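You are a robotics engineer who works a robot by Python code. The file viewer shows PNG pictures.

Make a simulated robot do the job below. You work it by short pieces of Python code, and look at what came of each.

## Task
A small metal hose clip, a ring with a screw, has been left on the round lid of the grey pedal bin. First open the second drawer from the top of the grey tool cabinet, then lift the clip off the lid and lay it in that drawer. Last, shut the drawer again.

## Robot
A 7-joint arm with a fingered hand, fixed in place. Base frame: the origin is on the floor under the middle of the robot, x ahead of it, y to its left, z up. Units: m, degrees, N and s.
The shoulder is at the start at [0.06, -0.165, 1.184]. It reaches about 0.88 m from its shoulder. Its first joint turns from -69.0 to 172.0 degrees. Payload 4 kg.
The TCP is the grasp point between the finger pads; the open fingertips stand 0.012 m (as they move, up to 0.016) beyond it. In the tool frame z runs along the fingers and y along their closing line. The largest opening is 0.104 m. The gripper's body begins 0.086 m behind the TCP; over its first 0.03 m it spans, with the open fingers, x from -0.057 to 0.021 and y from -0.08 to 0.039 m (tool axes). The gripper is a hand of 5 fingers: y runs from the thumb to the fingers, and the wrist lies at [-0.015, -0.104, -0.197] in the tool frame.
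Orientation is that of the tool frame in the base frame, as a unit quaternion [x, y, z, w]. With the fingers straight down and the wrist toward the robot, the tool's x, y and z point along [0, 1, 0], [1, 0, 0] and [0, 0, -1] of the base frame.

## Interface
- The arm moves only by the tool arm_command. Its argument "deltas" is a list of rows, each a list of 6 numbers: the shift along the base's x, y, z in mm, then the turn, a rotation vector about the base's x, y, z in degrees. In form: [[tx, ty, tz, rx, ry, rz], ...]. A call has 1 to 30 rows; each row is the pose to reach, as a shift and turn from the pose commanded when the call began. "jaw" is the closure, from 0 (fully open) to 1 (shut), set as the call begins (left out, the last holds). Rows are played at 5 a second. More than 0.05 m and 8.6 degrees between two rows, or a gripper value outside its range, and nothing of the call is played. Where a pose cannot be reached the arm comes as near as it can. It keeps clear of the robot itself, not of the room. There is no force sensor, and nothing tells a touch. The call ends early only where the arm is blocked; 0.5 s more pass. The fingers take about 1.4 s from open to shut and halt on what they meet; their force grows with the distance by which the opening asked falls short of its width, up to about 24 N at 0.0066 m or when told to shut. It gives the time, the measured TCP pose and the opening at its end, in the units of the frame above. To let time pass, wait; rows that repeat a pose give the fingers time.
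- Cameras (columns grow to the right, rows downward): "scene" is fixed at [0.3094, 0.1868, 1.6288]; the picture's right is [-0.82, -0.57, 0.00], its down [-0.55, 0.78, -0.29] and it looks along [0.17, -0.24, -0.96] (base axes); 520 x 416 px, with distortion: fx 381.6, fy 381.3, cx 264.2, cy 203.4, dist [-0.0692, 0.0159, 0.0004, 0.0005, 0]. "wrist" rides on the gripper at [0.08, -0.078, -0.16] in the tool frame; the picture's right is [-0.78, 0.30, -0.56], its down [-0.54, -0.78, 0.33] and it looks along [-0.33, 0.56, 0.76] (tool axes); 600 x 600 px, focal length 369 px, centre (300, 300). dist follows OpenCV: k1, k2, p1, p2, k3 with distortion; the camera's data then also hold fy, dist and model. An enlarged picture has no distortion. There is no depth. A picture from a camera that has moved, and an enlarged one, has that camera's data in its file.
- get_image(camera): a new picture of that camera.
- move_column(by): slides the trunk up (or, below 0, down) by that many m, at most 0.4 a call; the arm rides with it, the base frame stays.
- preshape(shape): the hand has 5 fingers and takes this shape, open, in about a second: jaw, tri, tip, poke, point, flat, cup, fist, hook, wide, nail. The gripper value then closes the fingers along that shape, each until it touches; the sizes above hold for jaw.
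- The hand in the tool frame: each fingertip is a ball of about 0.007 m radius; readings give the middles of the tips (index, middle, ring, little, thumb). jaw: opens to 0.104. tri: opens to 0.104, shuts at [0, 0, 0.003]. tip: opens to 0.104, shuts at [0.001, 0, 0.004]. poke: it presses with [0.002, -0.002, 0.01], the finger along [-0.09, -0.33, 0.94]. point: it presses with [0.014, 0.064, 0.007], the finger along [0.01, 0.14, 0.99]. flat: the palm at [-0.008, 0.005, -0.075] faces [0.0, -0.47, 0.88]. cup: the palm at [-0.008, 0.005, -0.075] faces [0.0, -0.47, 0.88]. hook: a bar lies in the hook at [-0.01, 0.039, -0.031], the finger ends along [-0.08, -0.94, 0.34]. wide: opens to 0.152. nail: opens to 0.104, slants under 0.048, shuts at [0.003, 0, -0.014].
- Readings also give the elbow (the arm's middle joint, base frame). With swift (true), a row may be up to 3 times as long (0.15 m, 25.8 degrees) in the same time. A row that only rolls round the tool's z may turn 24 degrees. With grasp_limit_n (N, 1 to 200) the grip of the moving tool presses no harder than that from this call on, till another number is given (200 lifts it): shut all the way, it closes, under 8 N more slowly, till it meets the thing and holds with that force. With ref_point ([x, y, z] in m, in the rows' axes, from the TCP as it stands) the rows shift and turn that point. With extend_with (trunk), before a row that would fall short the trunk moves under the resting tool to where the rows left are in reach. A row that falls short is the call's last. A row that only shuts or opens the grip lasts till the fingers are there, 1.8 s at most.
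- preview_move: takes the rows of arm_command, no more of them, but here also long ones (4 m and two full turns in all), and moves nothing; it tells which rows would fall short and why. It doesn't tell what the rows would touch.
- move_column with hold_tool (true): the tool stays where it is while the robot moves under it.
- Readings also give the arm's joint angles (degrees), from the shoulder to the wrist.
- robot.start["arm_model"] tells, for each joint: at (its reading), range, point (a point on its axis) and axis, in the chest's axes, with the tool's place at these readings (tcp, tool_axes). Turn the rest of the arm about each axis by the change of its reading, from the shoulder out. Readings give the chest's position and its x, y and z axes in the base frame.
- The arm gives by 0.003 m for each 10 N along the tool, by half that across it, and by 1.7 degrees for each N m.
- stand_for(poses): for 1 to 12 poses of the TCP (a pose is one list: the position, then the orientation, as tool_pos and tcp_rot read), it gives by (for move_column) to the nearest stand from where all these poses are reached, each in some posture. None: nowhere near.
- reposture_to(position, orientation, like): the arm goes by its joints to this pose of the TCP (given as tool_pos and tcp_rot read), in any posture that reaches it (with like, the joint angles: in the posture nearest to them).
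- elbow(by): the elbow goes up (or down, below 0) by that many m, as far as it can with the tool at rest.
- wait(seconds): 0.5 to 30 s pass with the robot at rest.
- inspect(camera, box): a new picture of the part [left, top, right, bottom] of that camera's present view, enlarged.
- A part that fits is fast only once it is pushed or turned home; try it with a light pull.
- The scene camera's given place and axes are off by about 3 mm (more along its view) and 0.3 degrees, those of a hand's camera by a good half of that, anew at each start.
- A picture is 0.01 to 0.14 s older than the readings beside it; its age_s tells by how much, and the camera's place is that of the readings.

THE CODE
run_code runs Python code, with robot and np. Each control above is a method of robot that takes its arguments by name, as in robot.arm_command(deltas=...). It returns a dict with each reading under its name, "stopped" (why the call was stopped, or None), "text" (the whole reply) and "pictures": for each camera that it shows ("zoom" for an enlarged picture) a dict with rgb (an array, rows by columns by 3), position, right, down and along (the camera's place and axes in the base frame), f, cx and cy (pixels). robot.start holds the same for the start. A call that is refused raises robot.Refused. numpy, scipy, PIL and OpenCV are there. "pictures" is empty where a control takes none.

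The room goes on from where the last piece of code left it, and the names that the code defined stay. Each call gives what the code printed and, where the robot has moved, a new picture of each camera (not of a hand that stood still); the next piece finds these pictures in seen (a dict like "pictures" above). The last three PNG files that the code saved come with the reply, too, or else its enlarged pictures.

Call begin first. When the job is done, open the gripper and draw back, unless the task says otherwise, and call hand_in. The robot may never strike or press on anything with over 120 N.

Request:
begin()

```text
The code runs in /workdir/runs/start0.
time: 0.0
tool_pos: [0.3409, -0.2987, 0.9047]
tcp_rot: [0.707, 0.707, 0.0, 0.0]
gripper_width: 0.1035
shape: jaw
fingertips: [[0.0058, 0.0576, 0.0027], [-0.0107, 0.0585, 0.0041], [-0.0284, 0.0593, 0.0011], [-0.0428, 0.057, -0.0189], [-0.0003, -0.0586, 0.0019]]
joint angles: [-42.9, 58.7, 34.5, 144.2, 46.7, -69.5, 33.6]
elbow: [-0.0429, -0.4641, 1.0475]
trunk travel left (down, up): [-0.679, 0.231]
chest position: [0.0009, -0.0046, 1.1833]
chest axes: [[1.0, 0.0004, -0.0004], [-0.0004, 1.0, 0.0035], [0.0004, -0.0035, 1.0]]
at 0 s; pictures: scene, wrist
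```

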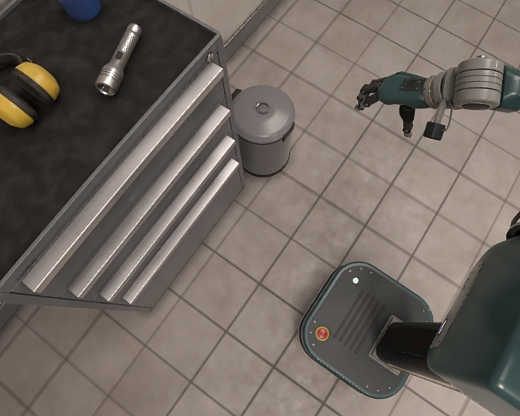

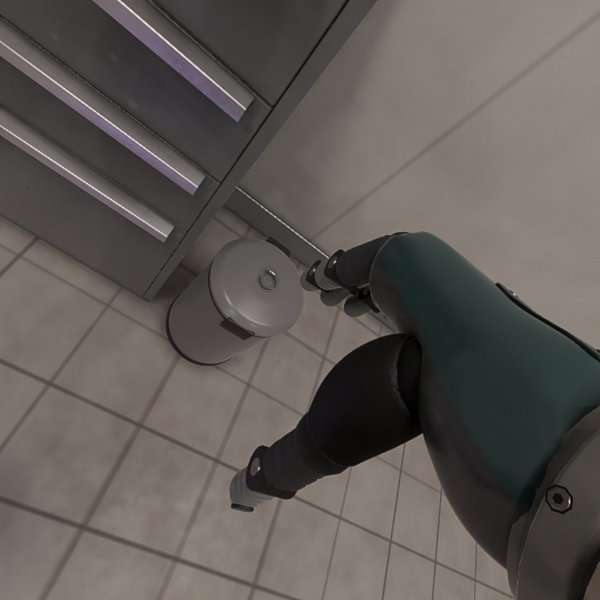

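```python
import pprint
s=robot.start
for k,v in s.items():
    if k!='pictures': print(k, ':', v)
for c,p in s['pictures'].items():
    print(c, {k:v for k,v in p.items() if k!='rgb'})
z1=robot.inspect(camera='scene', box=[215,65,315,185])
z2=robot.inspect(camera='wrist', box=[220,230,320,330])
z3=robot.inspect(camera='scene', box=[0,0,260,320])
print(z1.keys())
```

```text
stopped : None
text : time: 0.0
tool_pos: [0.3409, -0.2987, 0.9047]
tcp_rot: [0.707, 0.707, 0.0, 0.0]
gripper_width: 0.1035
shape: jaw
fingertips: [[0.0058, 0.0576, 0.0027], [-0.0107, 0.0585, 0.0041], [-0.0284, 0.0593, 0.0011], [-0.0428, 0.057, -0.0189], [-0.0003, -0.0586, 0.0019]]
joint angles: [-42.9, 58.7, 34.5, 144.2, 46.7, -69.5, 33.6]
elbow: [-0.0429, -0.4641, 1.0475]
trunk travel left (down, up): [-0.679, 0.231]
chest position: [0.0009, -0.0046, 1.1833]
chest axes: [[1.0, 0.0004, -0.0004], [-0.0004, 1.0, 0.0035], [0.0004, -0.0035, 1.0]]
time : 0.0
tool_pos : [0.3409, -0.2987, 0.9047]
tcp_rot : [0.707, 0.707, 0.0, 0.0]
gripper_width : 0.1035
shape : jaw
fingertips : [[0.0058, 0.0576, 0.0027], [-0.0107, 0.0585, 0.0041], [-0.0284, 0.0593, 0.0011], [-0.0428, 0.057, -0.0189], [-0.0003, -0.0586, 0.0019]]
joint angles : [-42.9, 58.7, 34.5, 144.2, 46.7, -69.5, 33.6]
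elbow : [-0.0429, -0.4641, 1.0475]
trunk travel left (down, up) : [-0.679, 0.231]
chest position : [0.0009, -0.0046, 1.1833]
chest axes : [[1.0, 0.0004, -0.0004], [-0.0004, 1.0, 0.0035], [0.0004, -0.0035, 1.0]]
arm_model : {'at': [-42.9, 58.74, 34.54, 144.16, 46.72, -69.47, 33.63], 'range': [[-66.0, 170.0], [-23.0, 147.0], [-147.0, 147.0], [2.0, 144.0], [-164.0, 164.0], [-115.0, 115.0], [-172.0, 172.0]], 'point': [[0.0596, -0.0909, 0.0002], [0.0596, -0.1609, 0.0005], [0.0236, -0.2482, -0.038], [-0.0418, -0.4579, -0.1319], [0.0545, -0.4193, -0.1205], [0.2357, -0.3058, -0.08], [0.2688, -0.306, -0.124]], 'axis': [[0.0, -1.0, 0.0035], [-0.7328, 0.0024, 0.6804], [-0.3531, -0.8561, -0.3773], [0.0637, -0.4243, 0.9033], [0.8328, 0.5213, 0.1862], [0.444, -0.8299, 0.3378], [0.6017, -0.0032, -0.7987]], 'slides': [False, False, False, False, False, False, False], 'tcp': [0.3401, -0.2917, -0.2774], 'tool_axes': [[-0.002, 1.0, -0.0055], [1.0, 0.002, -0.0002], [-0.0002, -0.0055, -1.0]]}
scene {'position': array([0.3094, 0.1868, 1.6288]), 'right': array([-0.8184, -0.5747,  0.    ]), 'down': array([-0.5501,  0.7833, -0.2896]), 'along': array([ 0.1664, -0.237 , -0.9572]), 'f': 381.6, 'cx': 264.2, 'cy': 203.4, 'fy': 381.3, 'dist': array([-0.0692,  0.0159,  0.0004,  0.0005,  0.    ]), 'model': 'radial', 'age_s': 0.055}
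wrist {'position': array([ 0.263 , -0.2179,  1.0668]), 'right': array([ 0.2992, -0.7759,  0.5554]), 'down': array([-0.7755, -0.5369, -0.3321]), 'along': array([ 0.5559, -0.3314, -0.7623]), 'f': 369.0, 'cx': 300.0, 'cy': 300.0, 'age_s': 0.025}
dict_keys(['stopped', 'text', '3.43 times; it has an f, cx and cy of its own', 'pictures'])
at 0 s; pictures: 002_zoom.png, 003_zoom.png, 004_zoom.png
```

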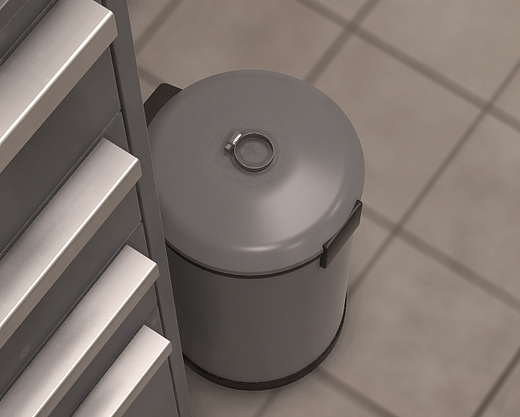

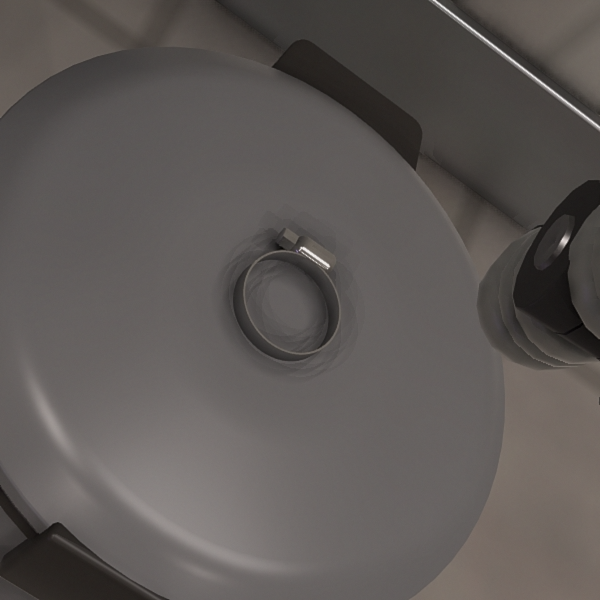

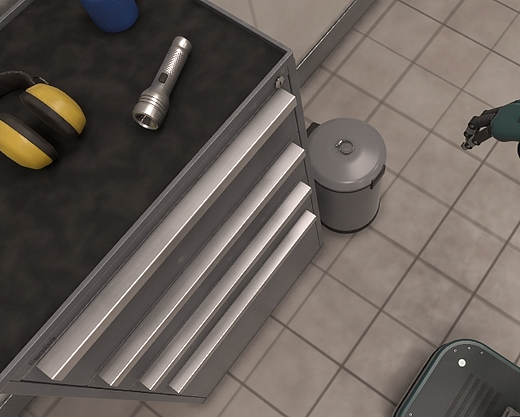

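```python
import cv2
from PIL import Image
from scipy.spatial.transform import Rotation as Rot
def ray(p,u,v):
    if 'dist' in p and p['dist'] is not None and np.any(p['dist']):
        K=np.array([[p['f'],0,p['cx']],[0,p.get('fy',p['f']),p['cy']],[0,0,1]])
        x,y=cv2.undistortPoints(np.array([[[u,v]]],float),K,np.array(p['dist']))[0,0]
    else:
        x=(u-p['cx'])/p['f']; y=(v-p['cy'])/p.get('fy',p['f'])
    d=np.array(p['along'])+x*np.array(p['right'])+y*np.array(p['down'])
    return np.array(p['position']),d/np.linalg.norm(d)
def proj(p,P):
    d=np.array(P)-p['position']
    x=d@p['right']/(d@p['along']); y=d@p['down']/(d@p['along'])
    if 'dist' in p and p['dist'] is not None and np.any(p['dist']):
        k1,k2,p1,p2,k3=p['dist']; r2=x*x+y*y
        f=1+k1*r2+k2*r2*r2+k3*r2**3
        x,y=x*f+2*p1*x*y+p2*(r2+2*x*x), y*f+p1*(r2+2*y*y)+2*p2*x*y
    return np.array([p['cx']+p['f']*x,p['cy']+p.get('fy',p['f'])*y])
def tri(*obs):
    A=np.zeros((3,3));b=np.zeros(3);rs=[]
    for p,u,v in obs:
        o,d=ray(p,u,v);M=np.eye(3)-np.outer(d,d);A+=M;b+=M@o;rs.append((o,M))
    P=np.linalg.solve(A,b)
    return P.round(4),[round(float(np.linalg.norm(M@(P-o))),4) for o,M in rs]
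def onplane(p,u,v,ax,val):
    o,d=ray(p,u,v);t=(val-o[ax])/d[ax];return (o+t*d).round(4)
Z1=z1['pictures']['zoom'];Z2=z2['pictures']['zoom'];Z3=z3['pictures']['zoom']
print({k:v for k,v in Z1.items() if k!='rgb'})
print('clip',tri((Z1,254,152),(Z2,287,305)))
S0=s['pictures']['scene'];W0=s['pictures']['wrist']
za=robot.inspect(camera='scene', box=[170,30,270,200])['pictures']['zoom']
zb=robot.inspect(camera='wrist', box=[100,30,320,250])['pictures']['zoom']
zc=robot.inspect(camera='scene', box=[0,220,170,330])['pictures']['zoom']
```

```text
{'position': array([0.3094, 0.1868, 1.6288]), 'right': array([-0.8184, -0.5747,  0.    ]), 'down': array([-0.5501,  0.7833, -0.2896]), 'along': array([ 0.1664, -0.237 , -0.9572]), 'f': 1309.9, 'cx': 257.3, 'cy': 480.5, 'age_s': 0.055}
clip (array([ 0.733 , -0.4109,  0.4101]), [0.0025, 0.0025])
at 0 s; pictures: 005_zoom.png, 006_zoom.png, 007_zoom.png
```

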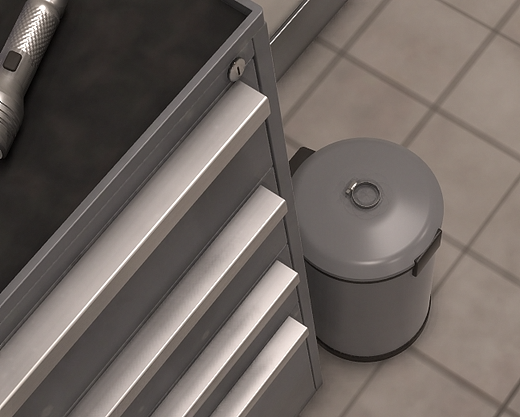

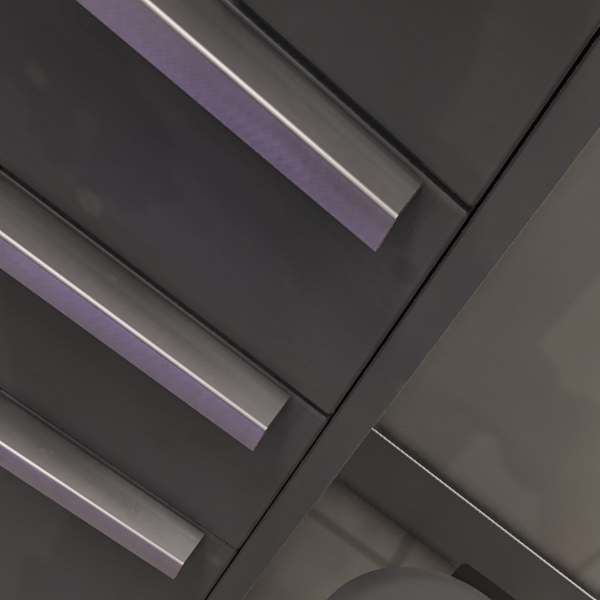

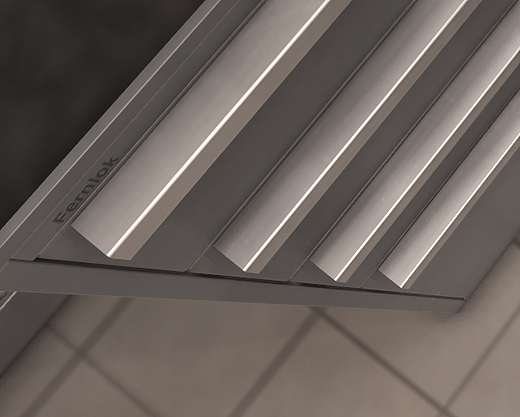

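```python
for n,a,b in [('h2 tf',(286,201),(397,217)),('h2 tb',(260,185),(421,181)),('h2 bf',(286,212),(377,251)),
 ('h3 tf',(297,274),(267,428)),('h3 tb',(277,260),(290,398)),('h3 bf',(298,283),(253,451)),
 ('h4 tf',(307,328),(184,564)),('h4 tb',(290,316),(204,536)),('h4 bf',(307,336),(174,579))]:
    print(n,tri((za,*a),(zb,*b)))
print('floor corner',tri((za,322,385),(W0,150,301)))
```

```text
h2 tf (array([ 0.6801, -0.1876,  0.7562]), [0.0035, 0.0035])
h2 tb (array([ 0.7144, -0.1866,  0.7558]), [0.0028, 0.0028])
h2 bf (array([ 0.6826, -0.1874,  0.732 ]), [0.004, 0.004])
h3 tf (array([ 0.6814, -0.1865,  0.5829]), [0.0043, 0.0043])
h3 tb (array([ 0.7131, -0.1873,  0.5822]), [0.0035, 0.0035])
h3 bf (array([ 0.6821, -0.1864,  0.557 ]), [0.0045, 0.0045])
h4 tf (array([ 0.6801, -0.1867,  0.4112]), [0.0044, 0.0044])
h4 tb (array([ 0.7102, -0.1868,  0.4121]), [0.0036, 0.0036])
h4 bf (array([ 0.6818, -0.1856,  0.3829]), [0.0051, 0.0051])
floor corner (array([ 0.7108, -0.231 ,  0.0241]), [0.0089, 0.0089])
at 0 s; pictures: none, as the robot has not moved
```

```python
print('h2 left tf',onplane(zc,243,270,2,0.756),'tb',onplane(zc,213,246,2,0.756))
print('h2 right tf',onplane(za,286,201,2,0.756),'tb',onplane(za,260,185,2,0.756))
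print('h1 left tf',onplane(zc,107,257,2,0.928),'tb',onplane(zc,71,227,2,0.928))
print('h1 right tf',onplane(za,267,98,2,0.928),'tb',onplane(za,237,81,2,0.928))
print('h3 left tf',onplane(zc,336,281,2,0.583),'h4',onplane(zc,402,287,2,0.411))
print('top corner',onplane(za,262,10,0,0.712))
print('bin base', onplane(Z1,260,390,2,0.0),onplane(Z1,345,300,2,0.0))
for uv in [(250,70),(365,170),(260,275),(148,140)]:
    print('lid rim',onplane(Z1,*uv,2,0.38))
print(robot.stand_for(poses=[[0.733,-0.411,0.41,0.707,0.707,0,0]]))
```

```text
h2 left tf [0.6802 0.3953 0.756 ] tb [0.7117 0.3954 0.756 ]
h2 right tf [ 0.678  -0.1843  0.756 ] tb [ 0.7126 -0.1838  0.756 ]
h1 left tf [0.6815 0.3969 0.928 ] tb [0.7131 0.3968 0.928 ]
h1 right tf [ 0.6812 -0.1849  0.928 ] tb [ 0.7141 -0.1837  0.928 ]
h3 left tf [0.6769 0.3947 0.583 ] h4 [0.6754 0.393  0.411 ]
top corner [ 0.712  -0.2273  0.9769]
bin base [ 0.6617 -0.3212  0.    ] [ 0.6422 -0.494   0.    ]
lid rim [ 0.8043 -0.504   0.38  ]
lid rim [ 0.632  -0.4736  0.38  ]
lid rim [ 0.6532 -0.3077  0.38  ]
lid rim [ 0.8442 -0.3692  0.38  ]
{'stopped': None, 'text': 'by: -0.6', 'by': -0.6, 'pictures': {}}
at 0 s; pictures: scene, wrist
```

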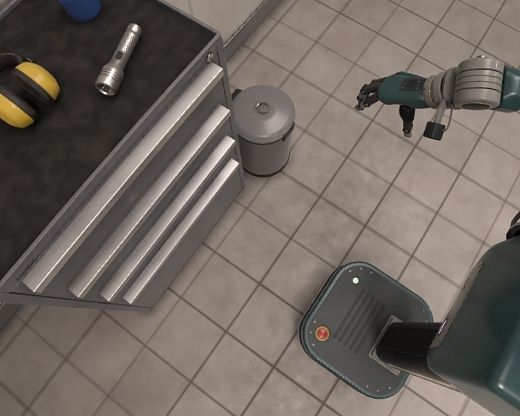

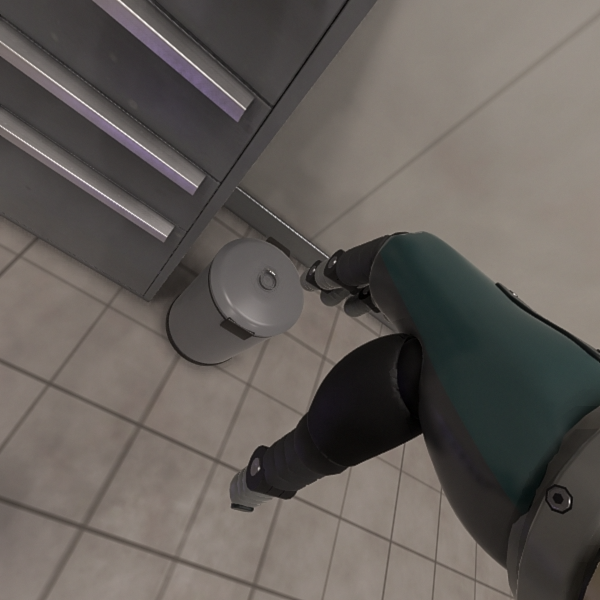

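```python
last=dict(s)
def upd(r):
    global last
    if 'tool_pos' in r: last=r
    return r
def pose(): return np.array(last['tool_pos']),Rot.from_quat(last['tcp_rot'])
def show(r):
    print({k:r.get(k) for k in ['stopped','time','tool_pos','tcp_rot','gripper_width','joint angles','elbow','trunk travel left (down, up)']})
def rows_to(P,R=None,step=0.03,astep=6.0):
    p0,R0=pose()
    if R is None: R=R0
    dp=np.array(P)-p0; rv=(R*R0.inv()).as_rotvec(degrees=True)
    n=int(max(1,np.ceil(np.linalg.norm(dp)/step),np.ceil(np.linalg.norm(rv)/astep)))
    return [list(np.r_[dp*1000*i/n,rv*i/n]) for i in range(1,n+1)]
def goto(P,R=None,step=0.03,astep=6.0,quiet=False,**kw):
    if R is None: R=pose()[1]
    while True:
        rows=rows_to(P,R,step,astep)
        r=upd(robot.arm_command(deltas=[[float(x) for x in w] for w in rows[:30]],**kw))
        if len(rows)<=30 or r['stopped']: break
    if not quiet or r['stopped']: show(r)
    if r['stopped']: print(r['text'])
    return r
def prev(P,R=None):
    rows=rows_to(P,R,0.06,12)
    print(robot.preview_move(deltas=[[float(x) for x in w] for w in rows])['text'])
def Rax(y,z):
    y=np.array(y,float);z=np.array(z,float);z/=np.linalg.norm(z);y-=z*(y@z);y/=np.linalg.norm(y)
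    return Rot.from_matrix(np.c_[np.cross(y,z),y,z])
def zoom(cam,box): return robot.inspect(camera=cam,box=[int(b) for b in box])['pictures']['zoom']
def zoomat(cam,P,half=50):
    p=robot.get_image(camera=cam)['pictures'][cam]
    u,v=proj(p,P);h,w=p['rgb'].shape[:2]
    hw=half*w/h
    u=np.clip(u,hw,w-hw);v=np.clip(v,half,h-half)
    return zoom(cam,[u-hw,v-half,u+hw,v+half])
z_j=zoom('scene',[345,45,470,145])
r=upd(robot.preshape(shape='hook'));print(r['text'])
z_h=zoom('scene',[345,45,470,145])
Rh=Rax([0.34,0,-0.94],[0.94,0,0.34])
print(Rh.as_quat())
for y in (-0.1,0.0,0.1):
    print(robot.stand_for(poses=[[0.7,y,0.76,*Rh.as_quat()],[0.48,y,0.76,*Rh.as_quat()]])['text'])
```

```text
time: 1.6
tool_pos: [0.3409, -0.299, 0.9051]
tcp_rot: [0.707, 0.707, 0.0, 0.0]
gripper_width: 0.0401
shape: hook
fingertips: [[0.0085, 0.0344, -0.0158], [-0.0109, 0.0393, -0.0086], [-0.0278, 0.0353, -0.0126], [-0.0476, 0.0254, -0.0276], [0.0492, 0.0491, -0.0427]]
joint angles: [-42.9, 58.7, 34.7, 144.1, 46.9, -69.5, 33.5]
elbow: [-0.0433, -0.4607, 1.0501]
trunk travel left (down, up): [-0.679, 0.231]
chest position: [0.0009, -0.0046, 1.1833]
chest axes: [[1.0, 0.0, -0.0003], [0.0, 1.0, 0.0035], [0.0003, -0.0035, 1.0]]
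[ 0.40616004 -0.40616004  0.57882123 -0.57882123]
by: -0.1
by: -0.2
by: -0.3
at 2 s; pictures: scene, wrist, 010_zoom.png, 012_zoom.png
```

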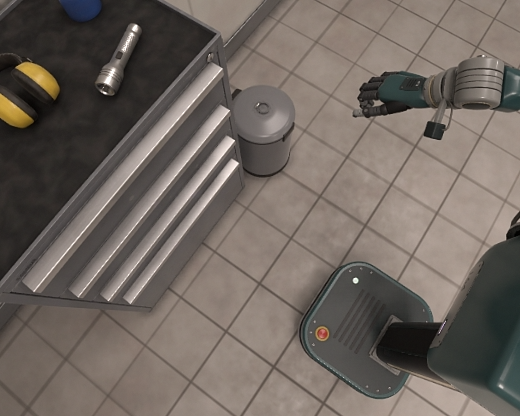

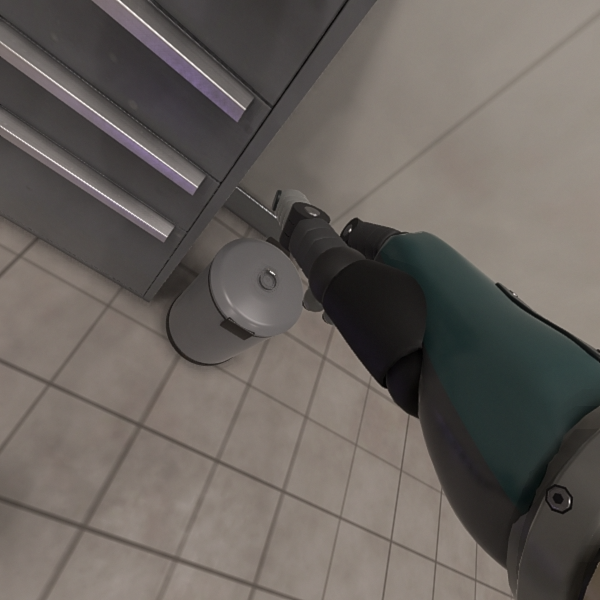

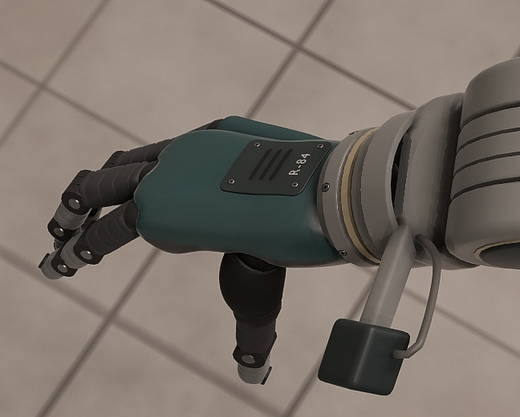

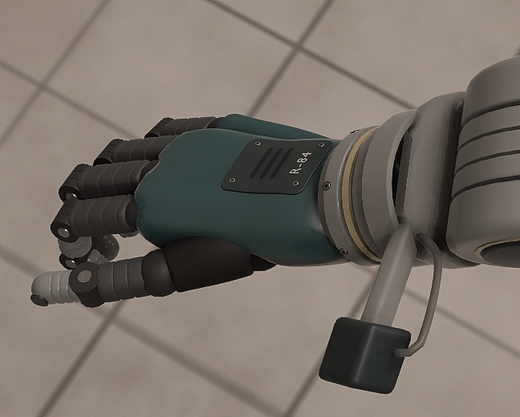

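```python
print('wall',onplane(S0,250,32,2,0),onplane(S0,5,330,2,0))
r=upd(robot.preshape(shape='jaw'))
r=upd(robot.move_column(by=-0.2));show(r)
prev([0.5,-0.3,0.68],Rh)
```

```text
wall [ 1.1943 -0.9433  0.    ] [1.1638 0.8625 0.    ]
{'stopped': None, 'time': 5.4, 'tool_pos': [0.3401, -0.2975, 0.7062], 'tcp_rot': [0.707, 0.708, 0.001, 0.0], 'gripper_width': 0.102, 'joint angles': [-42.8, 58.7, 34.5, 144.0, 46.8, -69.4, 33.5], 'elbow': [-0.0381, -0.4591, 0.8527], 'trunk travel left (down, up)': [-0.479, 0.431]}
every row is in reach
fingertips at the last pose, as now bent (base frame): [[0.523, -0.305, 0.625], [0.525, -0.288, 0.624], [0.521, -0.272, 0.623], [0.502, -0.256, 0.619], [0.482, -0.299, 0.736]]
at 5 s; pictures: scene, wrist
```

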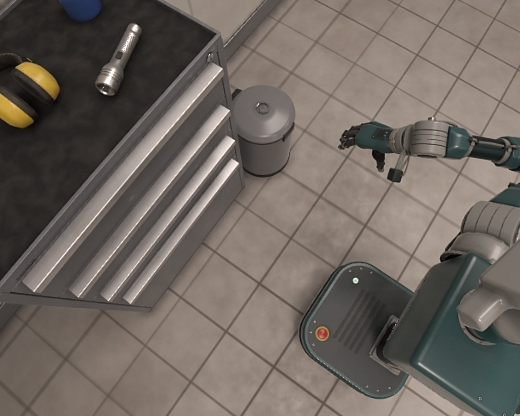

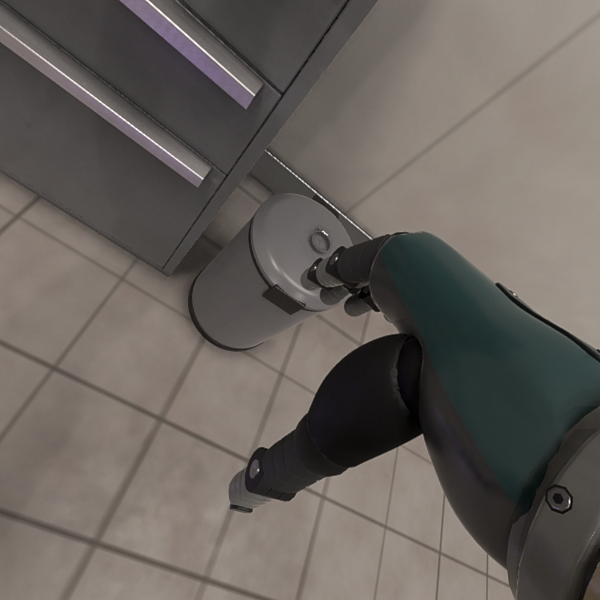

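```python
Zc2=zoom('wrist',[270,190,370,290])
r=goto([0.46,-0.3,0.68],Rh,step=0.02,astep=6)
```

```text
{'stopped': None, 'time': 12.4, 'tool_pos': [0.4618, -0.3001, 0.6806], 'tcp_rot': [-0.407, 0.405, -0.576, 0.581], 'gripper_width': 0.102, 'joint angles': [-23.7, 1.1, 22.9, 123.7, 43.2, -34.5, 145.9], 'elbow': [-0.0627, -0.178, 0.6673], 'trunk travel left (down, up)': [-0.479, 0.431]}
at 12 s; pictures: scene, wrist, 021_zoom.png
```

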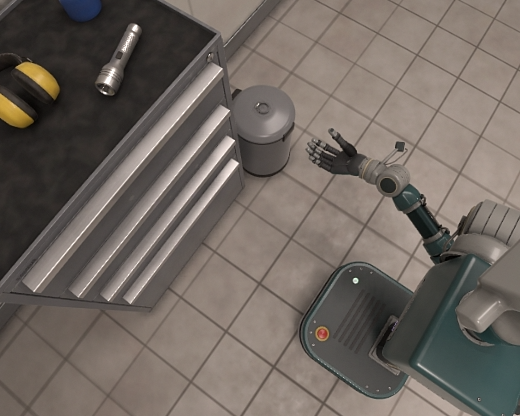

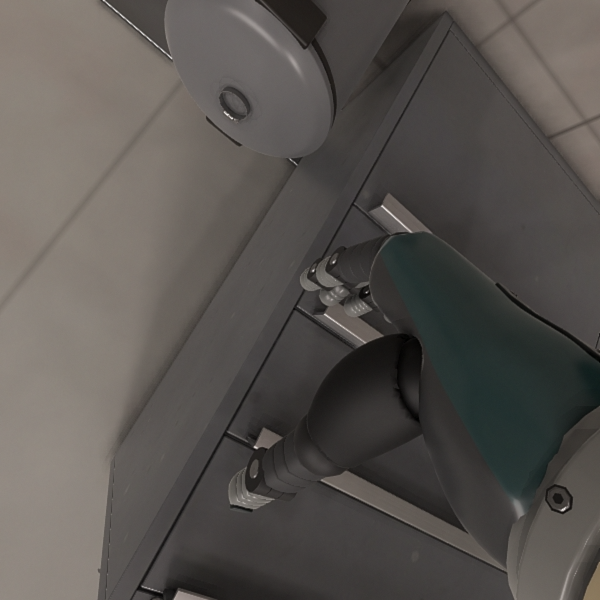

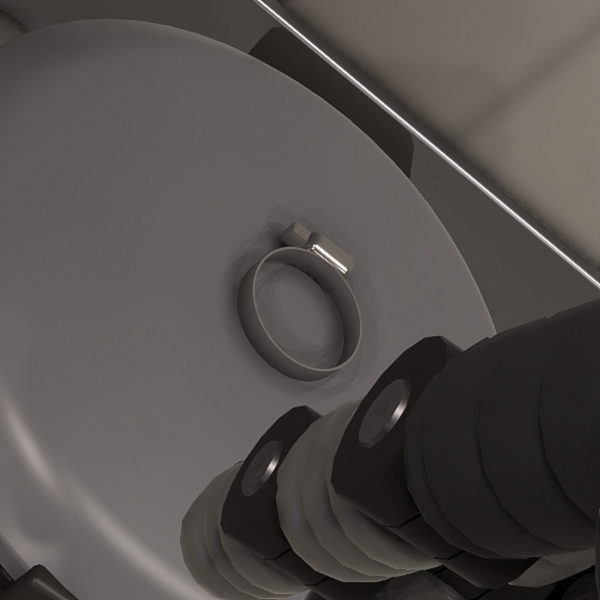

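```python
Zc3=zoom('wrist',[185,52,285,152])
r=goto([0.56,-0.38,0.68],Rh,step=0.02)
Zh2=zoomat('wrist',[0.695,-0.186,0.745],50)
Zh3=zoomat('wrist',[0.695,-0.186,0.572],50)
```

```text
{'stopped': None, 'time': 14.4, 'tool_pos': [0.5583, -0.3793, 0.6756], 'tcp_rot': [0.405, -0.407, 0.579, -0.579], 'gripper_width': 0.102, 'joint angles': [-6.5, 13.0, 24.2, 104.2, 48.2, -36.0, 145.9], 'elbow': [0.0417, -0.2501, 0.6563], 'trunk travel left (down, up)': [-0.479, 0.431]}
at 14 s; pictures: scene, wrist, 024_zoom.png, 027_zoom.png, 029_zoom.png
```

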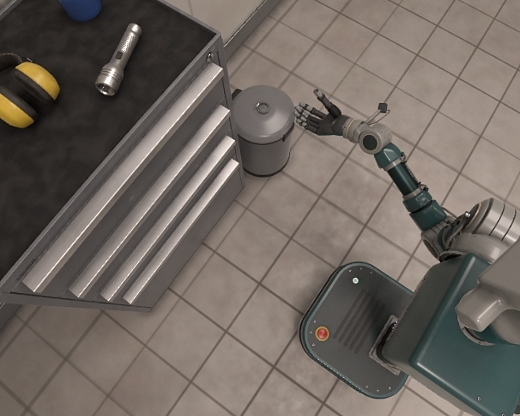

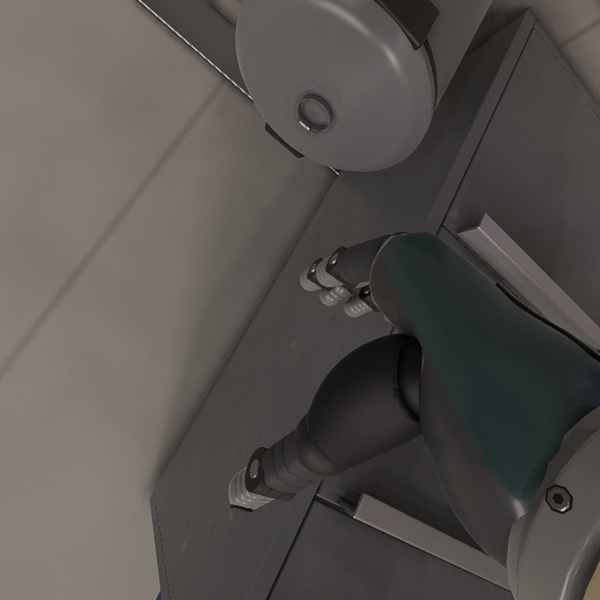

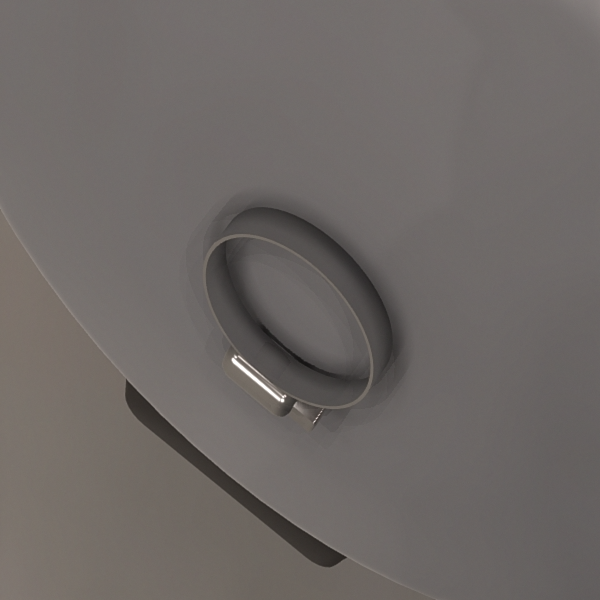

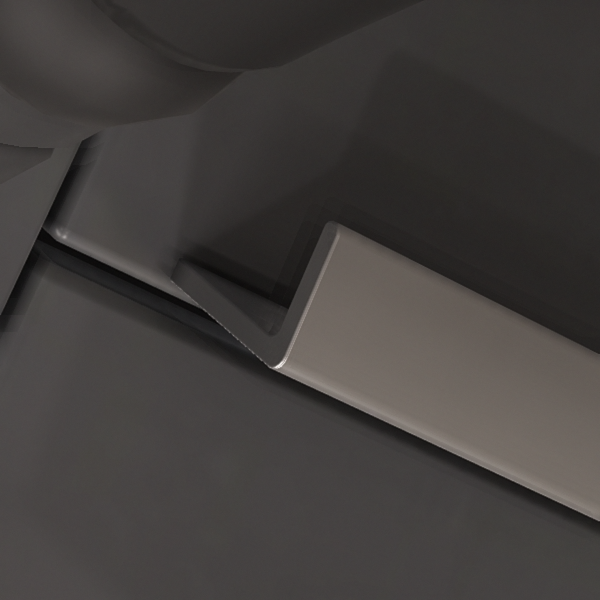

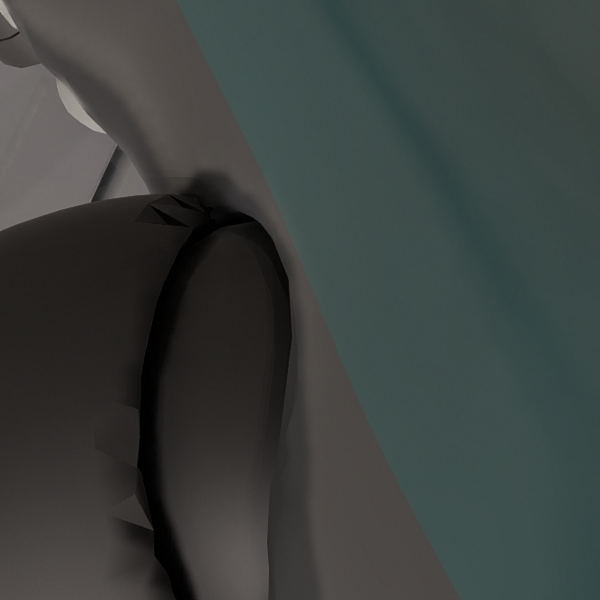

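```python
print('tf',tri((Zh2,279,369),(zb,397,217)),tri((Zh2,279,369),(za,286,201)))
print('bf',tri((Zh2,337,224),(zb,377,251)))
print('tb',tri((Zh2,170,280),(zb,421,181)))
for n,uv in dict(tf=(279,369),bf=(337,224),bi=(326,220),tb=(170,280),ub=(182,260),ic=(275,335)).items():
    print(n,onplane(Zh2,*uv,1,-0.186))
print('clip top ring centre',tri((Z2,292,303),(Zc2,307,309),(Zc3,288,321)))
print(Zh2['position'])
```

```text
tf (array([ 0.6883, -0.1903,  0.7536]), [0.0007, 0.0007]) (array([ 0.6832, -0.1904,  0.7512]), [0.0044, 0.0044])
bf (array([ 0.6892, -0.1904,  0.7306]), [0.0005, 0.0005])
tb (array([ 0.722 , -0.1893,  0.754 ]), [0.0013, 0.0013])
tf [ 0.694 -0.186  0.755]
bf [ 0.6948 -0.186   0.7315]
bi [ 0.6976 -0.186   0.732 ]
tb [ 0.728  -0.186   0.7557]
ub [ 0.7272 -0.186   0.7518]
ic [ 0.698  -0.186   0.7514]
clip top ring centre (array([ 0.7489, -0.4198,  0.3944]), [0.0007, 0.0004, 0.0007])
[ 0.3806 -0.4593  0.6962]
at 14 s; pictures: none, as the robot has not moved
```

```python
hook_tips=np.array([[0.0085,0.0344,-0.0158],[-0.0109,0.0393,-0.0086],[-0.0278,0.0353,-0.0126],[-0.0476,0.0254,-0.0276],[0.0492,0.0491,-0.0427]])
Rk=Rot.from_euler('z',-14,degrees=True)*Rot.from_euler('x',-5,degrees=True)*Rh
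print(Rk.apply(hook_tips).round(4))
print('wrist',Rk.apply([-0.015,-0.104,-0.197]).round(3),'ends',Rk.apply([-0.08,-0.94,0.34]).round(2))
for y in (-0.1,-0.03,0.05):
    print(y,robot.stand_for(poses=[[0.705,y,0.75,*Rk.as_quat()],[0.705,y,0.78,*Rk.as_quat()],[0.55,y,0.78,*Rk.as_quat()],[0.42,y,0.78,*Rk.as_quat()],[0.38,y,0.74,*Rk.as_quat()]])['text'])
def prevpath(pts):
    p0,R0=pose();rows=[]
    for P,R in pts:
        rows.append([float(x) for x in np.r_[(np.array(P)-p0)*1000,(R*R0.inv()).as_rotvec(degrees=True)]])
    print(robot.preview_move(deltas=rows)['text'])
for y in (-0.1,-0.03,0.05):
    print(y);prevpath([([0.58,y,0.74],Rk),([0.705,y,0.75],Rk),([0.705,y,0.78],Rk),([0.55,y,0.78],Rk),([0.42,y,0.78],Rk),([0.42,y,0.74],Rk),([0.36,y,0.74],Rk)])
```

```text
[[-0.0059 -0.0106 -0.0368]
 [ 0.0069  0.0059 -0.0407]
 [ 0.0061  0.0237 -0.0398]
 [-0.006   0.0474 -0.0373]
 [-0.0359 -0.047  -0.0562]]
wrist [-0.21   0.07   0.029] ends [0.04 0.16 0.99]
-0.1 by: 0.0
-0.03 by: 0.0
0.05 by: -0.1
-0.1
would fall short: row 1, 2, 3, 4, 5, 6, 7 (row 1: the arm would meet the robot's body; short by 0.116 m and 6.0 degrees; another posture of the arm reaches the last pose; with extend_with the robot looks for a place from which the rows are in reach)
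fingertips at the last pose, as now bent (base frame): [[0.38, -0.116, 0.689], [0.385, -0.1, 0.687], [0.386, -0.084, 0.684], [0.371, -0.064, 0.679], [0.344, -0.09, 0.8]]
-0.03
would fall short: row 1, 2, 3, 4, 5, 6, 7 (row 1: the arm would meet the robot's body; short by 0.164 m and 7.0 degrees; another posture of the arm reaches the last pose; with extend_with the robot looks for a place from which the rows are in reach)
fingertips at the last pose, as now bent (base frame): [[0.38, -0.046, 0.689], [0.385, -0.03, 0.687], [0.386, -0.014, 0.684], [0.371, 0.006, 0.679], [0.344, -0.02, 0.8]]
0.05
would fall short: row 1, 2, 3, 4, 5, 6, 7 (row 1: the arm would meet the robot's body; short by 0.235 m and 9.0 degrees; another posture of the arm reaches the last pose; with extend_with the robot looks for a place from which the rows are in reach)
fingertips at the last pose, as now bent (base frame): [[0.38, 0.034, 0.689], [0.385, 0.05, 0.687], [0.386, 0.066, 0.684], [0.371, 0.086, 0.679], [0.344, 0.06, 0.8]]
at 14 s; pictures: scene, wrist
```

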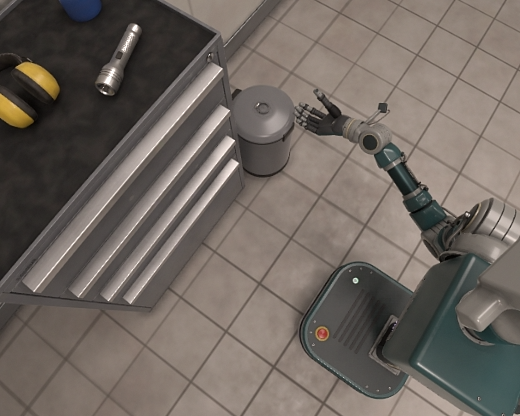

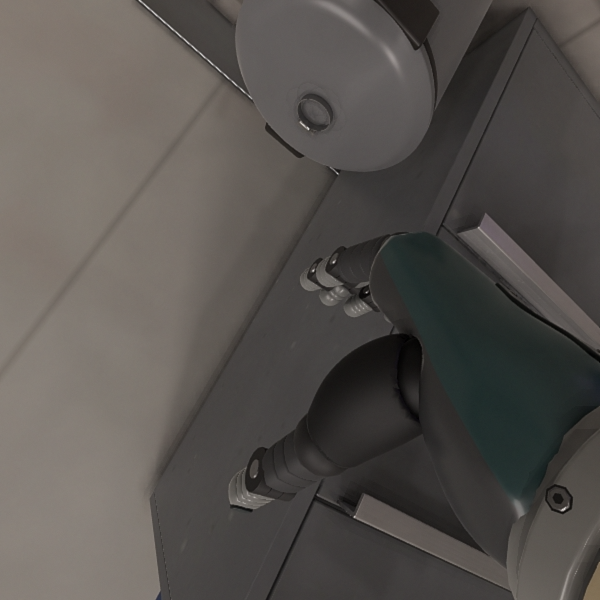

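```python
from scipy.optimize import least_squares
am=s['arm_model'];q0=np.array(am['at']);PT=np.array(am['point']);AX=np.array(am['axis']);AX/=np.linalg.norm(AX,axis=1)[:,None]
RG=np.array(am['range']);T0=np.array(am['tcp']);RT0=Rot.from_matrix(np.array(am['tool_axes']).T)
def fk(q,chest):
    R=np.eye(3);t=np.zeros(3);pts=[]
    for i in range(7):
        pts.append(R@PT[i]+t)
        Ri=Rot.from_rotvec(AX[i]*np.radians(q[i]-q0[i])).as_matrix()
        t=R@(PT[i]-Ri@PT[i])+t;R=R@Ri
    C=np.array(s['chest axes']).T
    return C@(R@T0+t)+chest, Rot.from_matrix(C@R)*RT0, np.array([C@p+chest for p in pts])
P,R,pts=fk(last['joint angles'],np.array(last['chest position']));print(P,R.as_quat(),pts[3],last['tool_pos'],last['elbow'])
def ik(P,R,chz,qi,q2=None):
    ch=np.array([0.001,-0.0046,chz])
    def f(q):
        p,r,_=fk(q,ch)
        e=np.r_[(p-P)*1000,(r*R.inv()).as_rotvec(degrees=True)*3,(q-qi)*0.002]
        if q2 is not None: e=np.r_[e,(q[1]-q2)*1.0]
        return e
    o=least_squares(f,np.clip(qi,RG[:,0]+1,RG[:,1]-1),bounds=(RG[:,0],RG[:,1]))
    return o.x,np.linalg.norm(o.fun[:6]),fk(o.x,ch)[2]
np.set_printoptions(suppress=True,linewidth=160)
for chz in (1.08,0.98,0.85):
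  for y in (-0.12,-0.03):
    for q2 in (15,35):
        print('chest',chz,'y',y,'q2',q2)
        qi=np.array(last['joint angles'])
        for x in (0.705,0.55,0.42):
            qi,e,pts=ik(np.array([x,y,0.78]),Rk,chz,qi,q2)
            print('  ',x,qi.round(0),round(e,1),'elb',pts[3].round(2),'wr',pts[5].round(2))
```

```text
[ 0.55676951 -0.37714127  0.67756181] [ 0.40621333 -0.40678702  0.57946132 -0.57770203] [ 0.04031143 -0.2491381   0.65537375] [0.5583, -0.3793, 0.6756] [0.0417, -0.2501, 0.6563]
chest 1.08 y -0.12 q2 15
   0.705 [ 17. -23.  13.  85. -23. -25. 172.] 21.9 elb [ 0.17 -0.04  0.78] wr [ 0.49 -0.08  0.81]
   0.55 [-11. -23.   1. 114. -20. -28. 172.] 21.5 elb [ 0.02 -0.03  0.77] wr [ 0.33 -0.08  0.81]
   0.42 [-38. -22.  -6. 130. -19. -18. 172.] 21.0 elb [-0.11 -0.03  0.82] wr [ 0.2  -0.08  0.81]
chest 1.08 y -0.12 q2 35
   0.705 [ 16. -18.   9.  86. -18. -26. 172.] 30.0 elb [ 0.17 -0.06  0.77] wr [ 0.49 -0.09  0.81]
   0.55 [-11. -18.  -0. 115. -16. -29. 172.] 29.6 elb [ 0.02 -0.06  0.76] wr [ 0.33 -0.09  0.81]
   0.42 [-37. -18.  -6. 130. -15. -20. 172.] 29.0 elb [-0.12 -0.06  0.81] wr [ 0.2  -0.09  0.81]
chest 1.08 y -0.03 q2 15
   0.705 [ 15. -23.   4.  83. -21. -24. 172.] 48.7 elb [ 0.16 -0.03  0.78] wr [ 0.48 -0.03  0.81]
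   0.55 [-13. -23.  -8. 112. -23. -26. 172.] 47.6 elb [ 0.01 -0.03  0.77] wr [ 0.33 -0.03  0.81]
   0.42 [-40. -23. -16. 126. -24. -16. 172.] 45.7 elb [-0.12 -0.03  0.83] wr [ 0.2  -0.03  0.81]
chest 1.08 y -0.03 q2 35
   0.705 [ 15. -23.   4.  83. -21. -24. 172.] 48.7 elb [ 0.16 -0.03  0.78] wr [ 0.48 -0.03  0.81]
   0.55 [-13. -23.  -8. 112. -23. -26. 172.] 47.6 elb [ 0.01 -0.03  0.77] wr [ 0.33 -0.03  0.81]
   0.42 [-40. -23. -16. 126. -24. -16. 172.] 45.7 elb [-0.12 -0.03  0.83] wr [ 0.2  -0.03  0.81]
chest 0.98 y -0.12 q2 15
   0.705 [ 21. -23.   7.  97. -25. -42. 172.] 21.7 elb [ 0.19 -0.04  0.69] wr [ 0.49 -0.08  0.81]
   0.55 [ -5. -22.  -5. 127. -25. -48. 172.] 21.0 elb [ 0.05 -0.04  0.67] wr [ 0.33 -0.08  0.81]
   0.42 [-34. -23. -15. 144. -27. -37. 172.] 19.6 elb [-0.1  -0.03  0.71] wr [ 0.2  -0.08  0.81]
chest 0.98 y -0.12 q2 35
   0.705 [ 21. -18.   4.  98. -20. -44. 172.] 29.6 elb [ 0.19 -0.06  0.68] wr [ 0.49 -0.09  0.81]
   0.55 [ -5. -18.  -6. 128. -22. -50. 172.] 28.8 elb [ 0.05 -0.06  0.66] wr [ 0.33 -0.09  0.81]
   0.42 [-33. -19. -13. 144. -24. -37. 172.] 27.0 elb [-0.1  -0.05  0.7 ] wr [ 0.2  -0.09  0.8 ]
chest 0.98 y -0.03 q2 15
   0.705 [ 20. -23.  -1.  95. -24. -42. 172.] 48.5 elb [ 0.18 -0.03  0.69] wr [ 0.48 -0.03  0.81]
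   0.55 [ -7. -23. -15. 124. -29. -47. 172.] 46.6 elb [ 0.04 -0.03  0.67] wr [ 0.33 -0.03  0.81]
   0.42 [-37. -23. -27. 141. -35. -36. 172.] 45.1 elb [-0.11 -0.02  0.72] wr [ 0.2  -0.03  0.81]
chest 0.98 y -0.03 q2 35
   0.705 [ 20. -23.  -1.  95. -24. -42. 172.] 48.5 elb [ 0.18 -0.03  0.69] wr [ 0.48 -0.03  0.81]
   0.55 [ -7. -23. -15. 124. -29. -47. 172.] 46.6 elb [ 0.04 -0.03  0.67] wr [ 0.33 -0.03  0.81]
   0.42 [-37. -23. -27. 141. -35. -36. 172.] 45.1 elb [-0.11 -0.02  0.72] wr [ 0.2  -0.03  0.81]
chest 0.85 y -0.12 q2 15
   0.705 [ 34. -21.   3. 104. -28. -62. 172.] 20.4 elb [ 0.25 -0.04  0.6 ] wr [ 0.49 -0.08  0.81]
   0.55 [ 14. -19. -12. 135. -32. -77. 172.] 18.3 elb [ 0.16 -0.05  0.55] wr [ 0.33 -0.07  0.81]
   0.42 [  8. -23. -34. 144. -63. -94. 172.] 48.6 elb [ 0.12 -0.02  0.55] wr [ 0.25 -0.01  0.84]
chest 0.85 y -0.12 q2 35
   0.705 [ 33. -17.   1. 105. -24. -64. 172.] 28.0 elb [ 0.26 -0.06  0.59] wr [ 0.49 -0.09  0.81]
   0.55 [ 15. -16. -12. 135. -29. -80. 172.] 25.7 elb [ 0.17 -0.07  0.54] wr [ 0.33 -0.08  0.81]
   0.42 [  12.  -20.  -34.  144.  -62. -100.  172.] 51.7 elb [ 0.14 -0.04  0.54] wr [ 0.25 -0.01  0.85]
chest 0.85 y -0.03 q2 15
   0.705 [ 32. -23.  -5. 102. -28. -62. 172.] 46.3 elb [ 0.24 -0.03  0.6 ] wr [ 0.48 -0.02  0.81]
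   0.55 [ 13. -23. -23. 131. -39. -76. 172.] 41.3 elb [ 0.15 -0.03  0.55] wr [ 0.33 -0.01  0.81]
   0.42 [  2. -23. -46. 144. -63. -90. 172.] 42.5 elb [ 0.08 -0.02  0.54] wr [0.22 0.02 0.83]
chest 0.85 y -0.03 q2 35
   0.705 [ 32. -23.  -5. 102. -28. -62. 172.] 46.3 elb [ 0.24 -0.03  0.6 ] wr [ 0.48 -0.02  0.81]
   0.55 [ 13. -23. -23. 131. -39. -76. 172.] 41.3 elb [ 0.15 -0.03  0.55] wr [ 0.33 -0.01  0.81]
   0.42 [  2. -23. -46. 144. -63. -90. 172.] 42.5 elb [ 0.08 -0.02  0.54] wr [0.22 0.02 0.83]
at 14 s; pictures: none, as the robot has not moved
```

```python
rng=np.random.default_rng(0)
def sols(P,R,chz,q2,n=14):
    out=[]
    for k in range(n):
        qi=rng.uniform(RG[:,0],RG[:,1]);qi[:4]=[10,q2,10,90]
        q,e,pts=ik(np.array(P),R,chz,qi,q2)
        if e<0.5 and abs(q[1]-q2)<3 and not any(np.abs(q-o[0]).max()<5 for o in out): out.append((q,pts))
    return out
for chz in (1.08,0.98):
  for y in (-0.06,):
    for q2 in (15,35,55):
        for q,pts in sols([0.705,y,0.78],Rk,chz,q2):
            print('chest',chz,'y',y,'q2',q2)
            qi=q
            for x in (0.705,0.55,0.42):
                qi,e,pts=ik(np.array([x,y,0.78]),Rk,chz,qi,q2)
                print('  ',x,qi.round(0),round(e,1),'elb',pts[3].round(2),'wr',pts[5].round(2))
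```

```text
chest 1.08 y -0.06 q2 15
   0.705 [ 42.  15. -65.  77. 151.  69.  81.] 0.0 elb [ 0.29 -0.24  0.84] wr [0.49 0.01 0.81]
   0.55 [ 12.  15. -50. 107. 132.  74.  66.] 0.0 elb [ 0.14 -0.24  0.76] wr [0.34 0.01 0.81]
   0.42 [-10.  15. -50. 122. 115.  74.  64.] 0.0 elb [ 0.02 -0.24  0.75] wr [0.21 0.01 0.81]
chest 1.08 y -0.06 q2 15
   0.705 [ 42.  15. -65.  77. -29. -69. -99.] 0.0 elb [ 0.29 -0.24  0.84] wr [0.49 0.01 0.81]
   0.55 [  12.   15.  -50.  107.  -48.  -74. -114.] 0.0 elb [ 0.14 -0.24  0.76] wr [0.34 0.01 0.81]
   0.42 [ -10.   15.  -50.  122.  -65.  -74. -116.] 0.0 elb [ 0.02 -0.24  0.75] wr [0.21 0.01 0.81]
chest 0.98 y -0.06 q2 15
   0.705 [ 44.  15. -55.  89. 156.  76.  66.] 0.0 elb [ 0.3  -0.24  0.75] wr [0.49 0.01 0.81]
   0.55 [ 21.  15. -50. 119. 140.  87.  54.] 0.0 elb [ 0.19 -0.24  0.67] wr [0.34 0.01 0.81]
   0.42 [  3.  15. -57. 136. 122.  91.  50.] 0.0 elb [ 0.09 -0.24  0.65] wr [0.21 0.01 0.81]
chest 0.98 y -0.06 q2 15
   0.705 [  93.   15. -125.   89. -163.   79.  117.] 0.0 elb [ 0.39 -0.24  0.99] wr [0.49 0.01 0.81]
   0.55 [  97.   15. -130.  119. -161.  103.  130.] 0.0 elb [ 0.39 -0.24  1.  ] wr [0.34 0.01 0.81]
   0.42 [ 104.   -2. -139.  137. -142.  115.  158.] 11.0 elb [ 0.39 -0.14  1.04] wr [0.22 0.   0.82]
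chest 0.98 y -0.06 q2 15
   0.705 [  44.   15.  -55.   89.  -24.  -76. -114.] 0.0 elb [ 0.3  -0.24  0.75] wr [0.49 0.01 0.81]
   0.55 [  21.   15.  -50.  119.  -40.  -87. -126.] 0.0 elb [ 0.19 -0.24  0.67] wr [0.34 0.01 0.81]
   0.42 [   3.   15.  -57.  136.  -58.  -91. -130.] 0.0 elb [ 0.09 -0.24  0.65] wr [0.21 0.01 0.81]
at 14 s; pictures: none, as the robot has not moved
```

```python
r=goto([0.46,-0.34,0.70],Rh,step=0.025)
r=upd(robot.move_column(by=0.1));show(r)
r=upd(robot.preshape(shape='hook'))
chz=last['chest position'][2]
Pt=np.array([0.48,-0.06,0.76])
qt,e,pts=ik(Pt,Rk,chz,np.array([0,20,-50,115,-55,-74,-115.]),20);print(qt.round(0),e)
qa=np.array(last['joint angles'])
for t in np.linspace(0,1,9):
    P,R,pts=fk(qa+(qt-qa)*t,np.array(last['chest position']));print(P.round(2),(P+R.apply([0.08,-0.078,-0.16])).round(2),pts[3].round(2))
```

```text
{'stopped': None, 'time': 15.8, 'tool_pos': [0.4605, -0.3404, 0.7023], 'tcp_rot': [0.405, -0.405, 0.581, -0.578], 'gripper_width': 0.102, 'joint angles': [-22.8, 6.6, 27.9, 123.9, 47.5, -37.6, 148.4], 'elbow': [-0.0528, -0.213, 0.6683], 'trunk travel left (down, up)': [-0.479, 0.431]}
{'stopped': None, 'time': 17.5, 'tool_pos': [0.4608, -0.3413, 0.8009], 'tcp_rot': [0.406, -0.405, 0.581, -0.578], 'gripper_width': 0.102, 'joint angles': [-23.0, 6.8, 27.8, 123.8, 47.8, -37.4, 148.4], 'elbow': [-0.0571, -0.2122, 0.7648], 'trunk travel left (down, up)': [-0.579, 0.331]}
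[   7.   20.  -58.  112.  -54.  -80. -107.] 6.286807399836353e-05
[ 0.46 -0.34  0.8 ] [ 0.28 -0.42  0.82] [-0.06 -0.21  0.77]
[ 0.49 -0.25  0.77] [ 0.35 -0.34  0.87] [-0.03 -0.22  0.76]
[ 0.49 -0.17  0.73] [ 0.39 -0.23  0.88] [-0.01 -0.22  0.76]
[ 0.48 -0.12  0.68] [ 0.39 -0.11  0.86] [ 0.01 -0.23  0.75]
[ 0.47 -0.11  0.65] [ 0.36 -0.04  0.8 ] [ 0.03 -0.24  0.75]
[ 0.47 -0.11  0.65] [ 0.32 -0.02  0.74] [ 0.05 -0.24  0.75]
[ 0.48 -0.11  0.68] [ 0.29 -0.06  0.71] [ 0.07 -0.25  0.75]
[ 0.48 -0.09  0.72] [ 0.29 -0.09  0.73] [ 0.09 -0.26  0.76]
[ 0.48 -0.06  0.76] [ 0.29 -0.09  0.79] [ 0.11 -0.26  0.76]
at 19 s; pictures: scene, wrist
```

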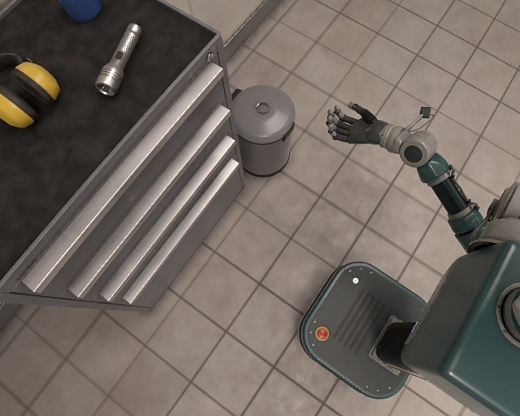

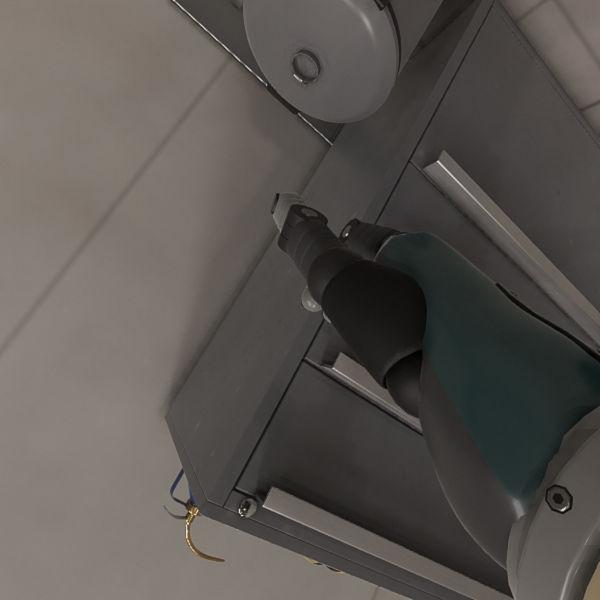

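```python
Wk1=seen['wrist']
try:
    r=upd(robot.reposture_to(position=[float(x) for x in Pt],orientation=[float(x) for x in Rk.as_quat()],like=[float(x) for x in qt]));print(r['text'])
except robot.Refused as e: print('refused',e)
```

```text
time: 24.4
tool_pos: [0.4799, -0.0605, 0.76]
tcp_rot: [0.381, -0.43, 0.66, -0.485]
gripper_width: 0.0399
shape: hook
fingertips: [[0.0078, 0.0332, -0.0169], [-0.0106, 0.0371, -0.0103], [-0.0278, 0.0311, -0.0158], [-0.0455, 0.022, -0.0299], [0.0495, 0.0487, -0.0423]]
joint angles: [6.6, 19.9, -57.6, 112.1, -54.6, -79.4, -107.3]
elbow: [0.1085, -0.2656, 0.7647]
trunk travel left (down, up): [-0.579, 0.331]
chest position: [0.0019, -0.0017, 1.0852]
chest axes: [[1.0, 0.0, -0.0012], [0.0, 1.0, 0.0014], [0.0012, -0.0014, 1.0]]
at 24 s; pictures: scene, wrist
```

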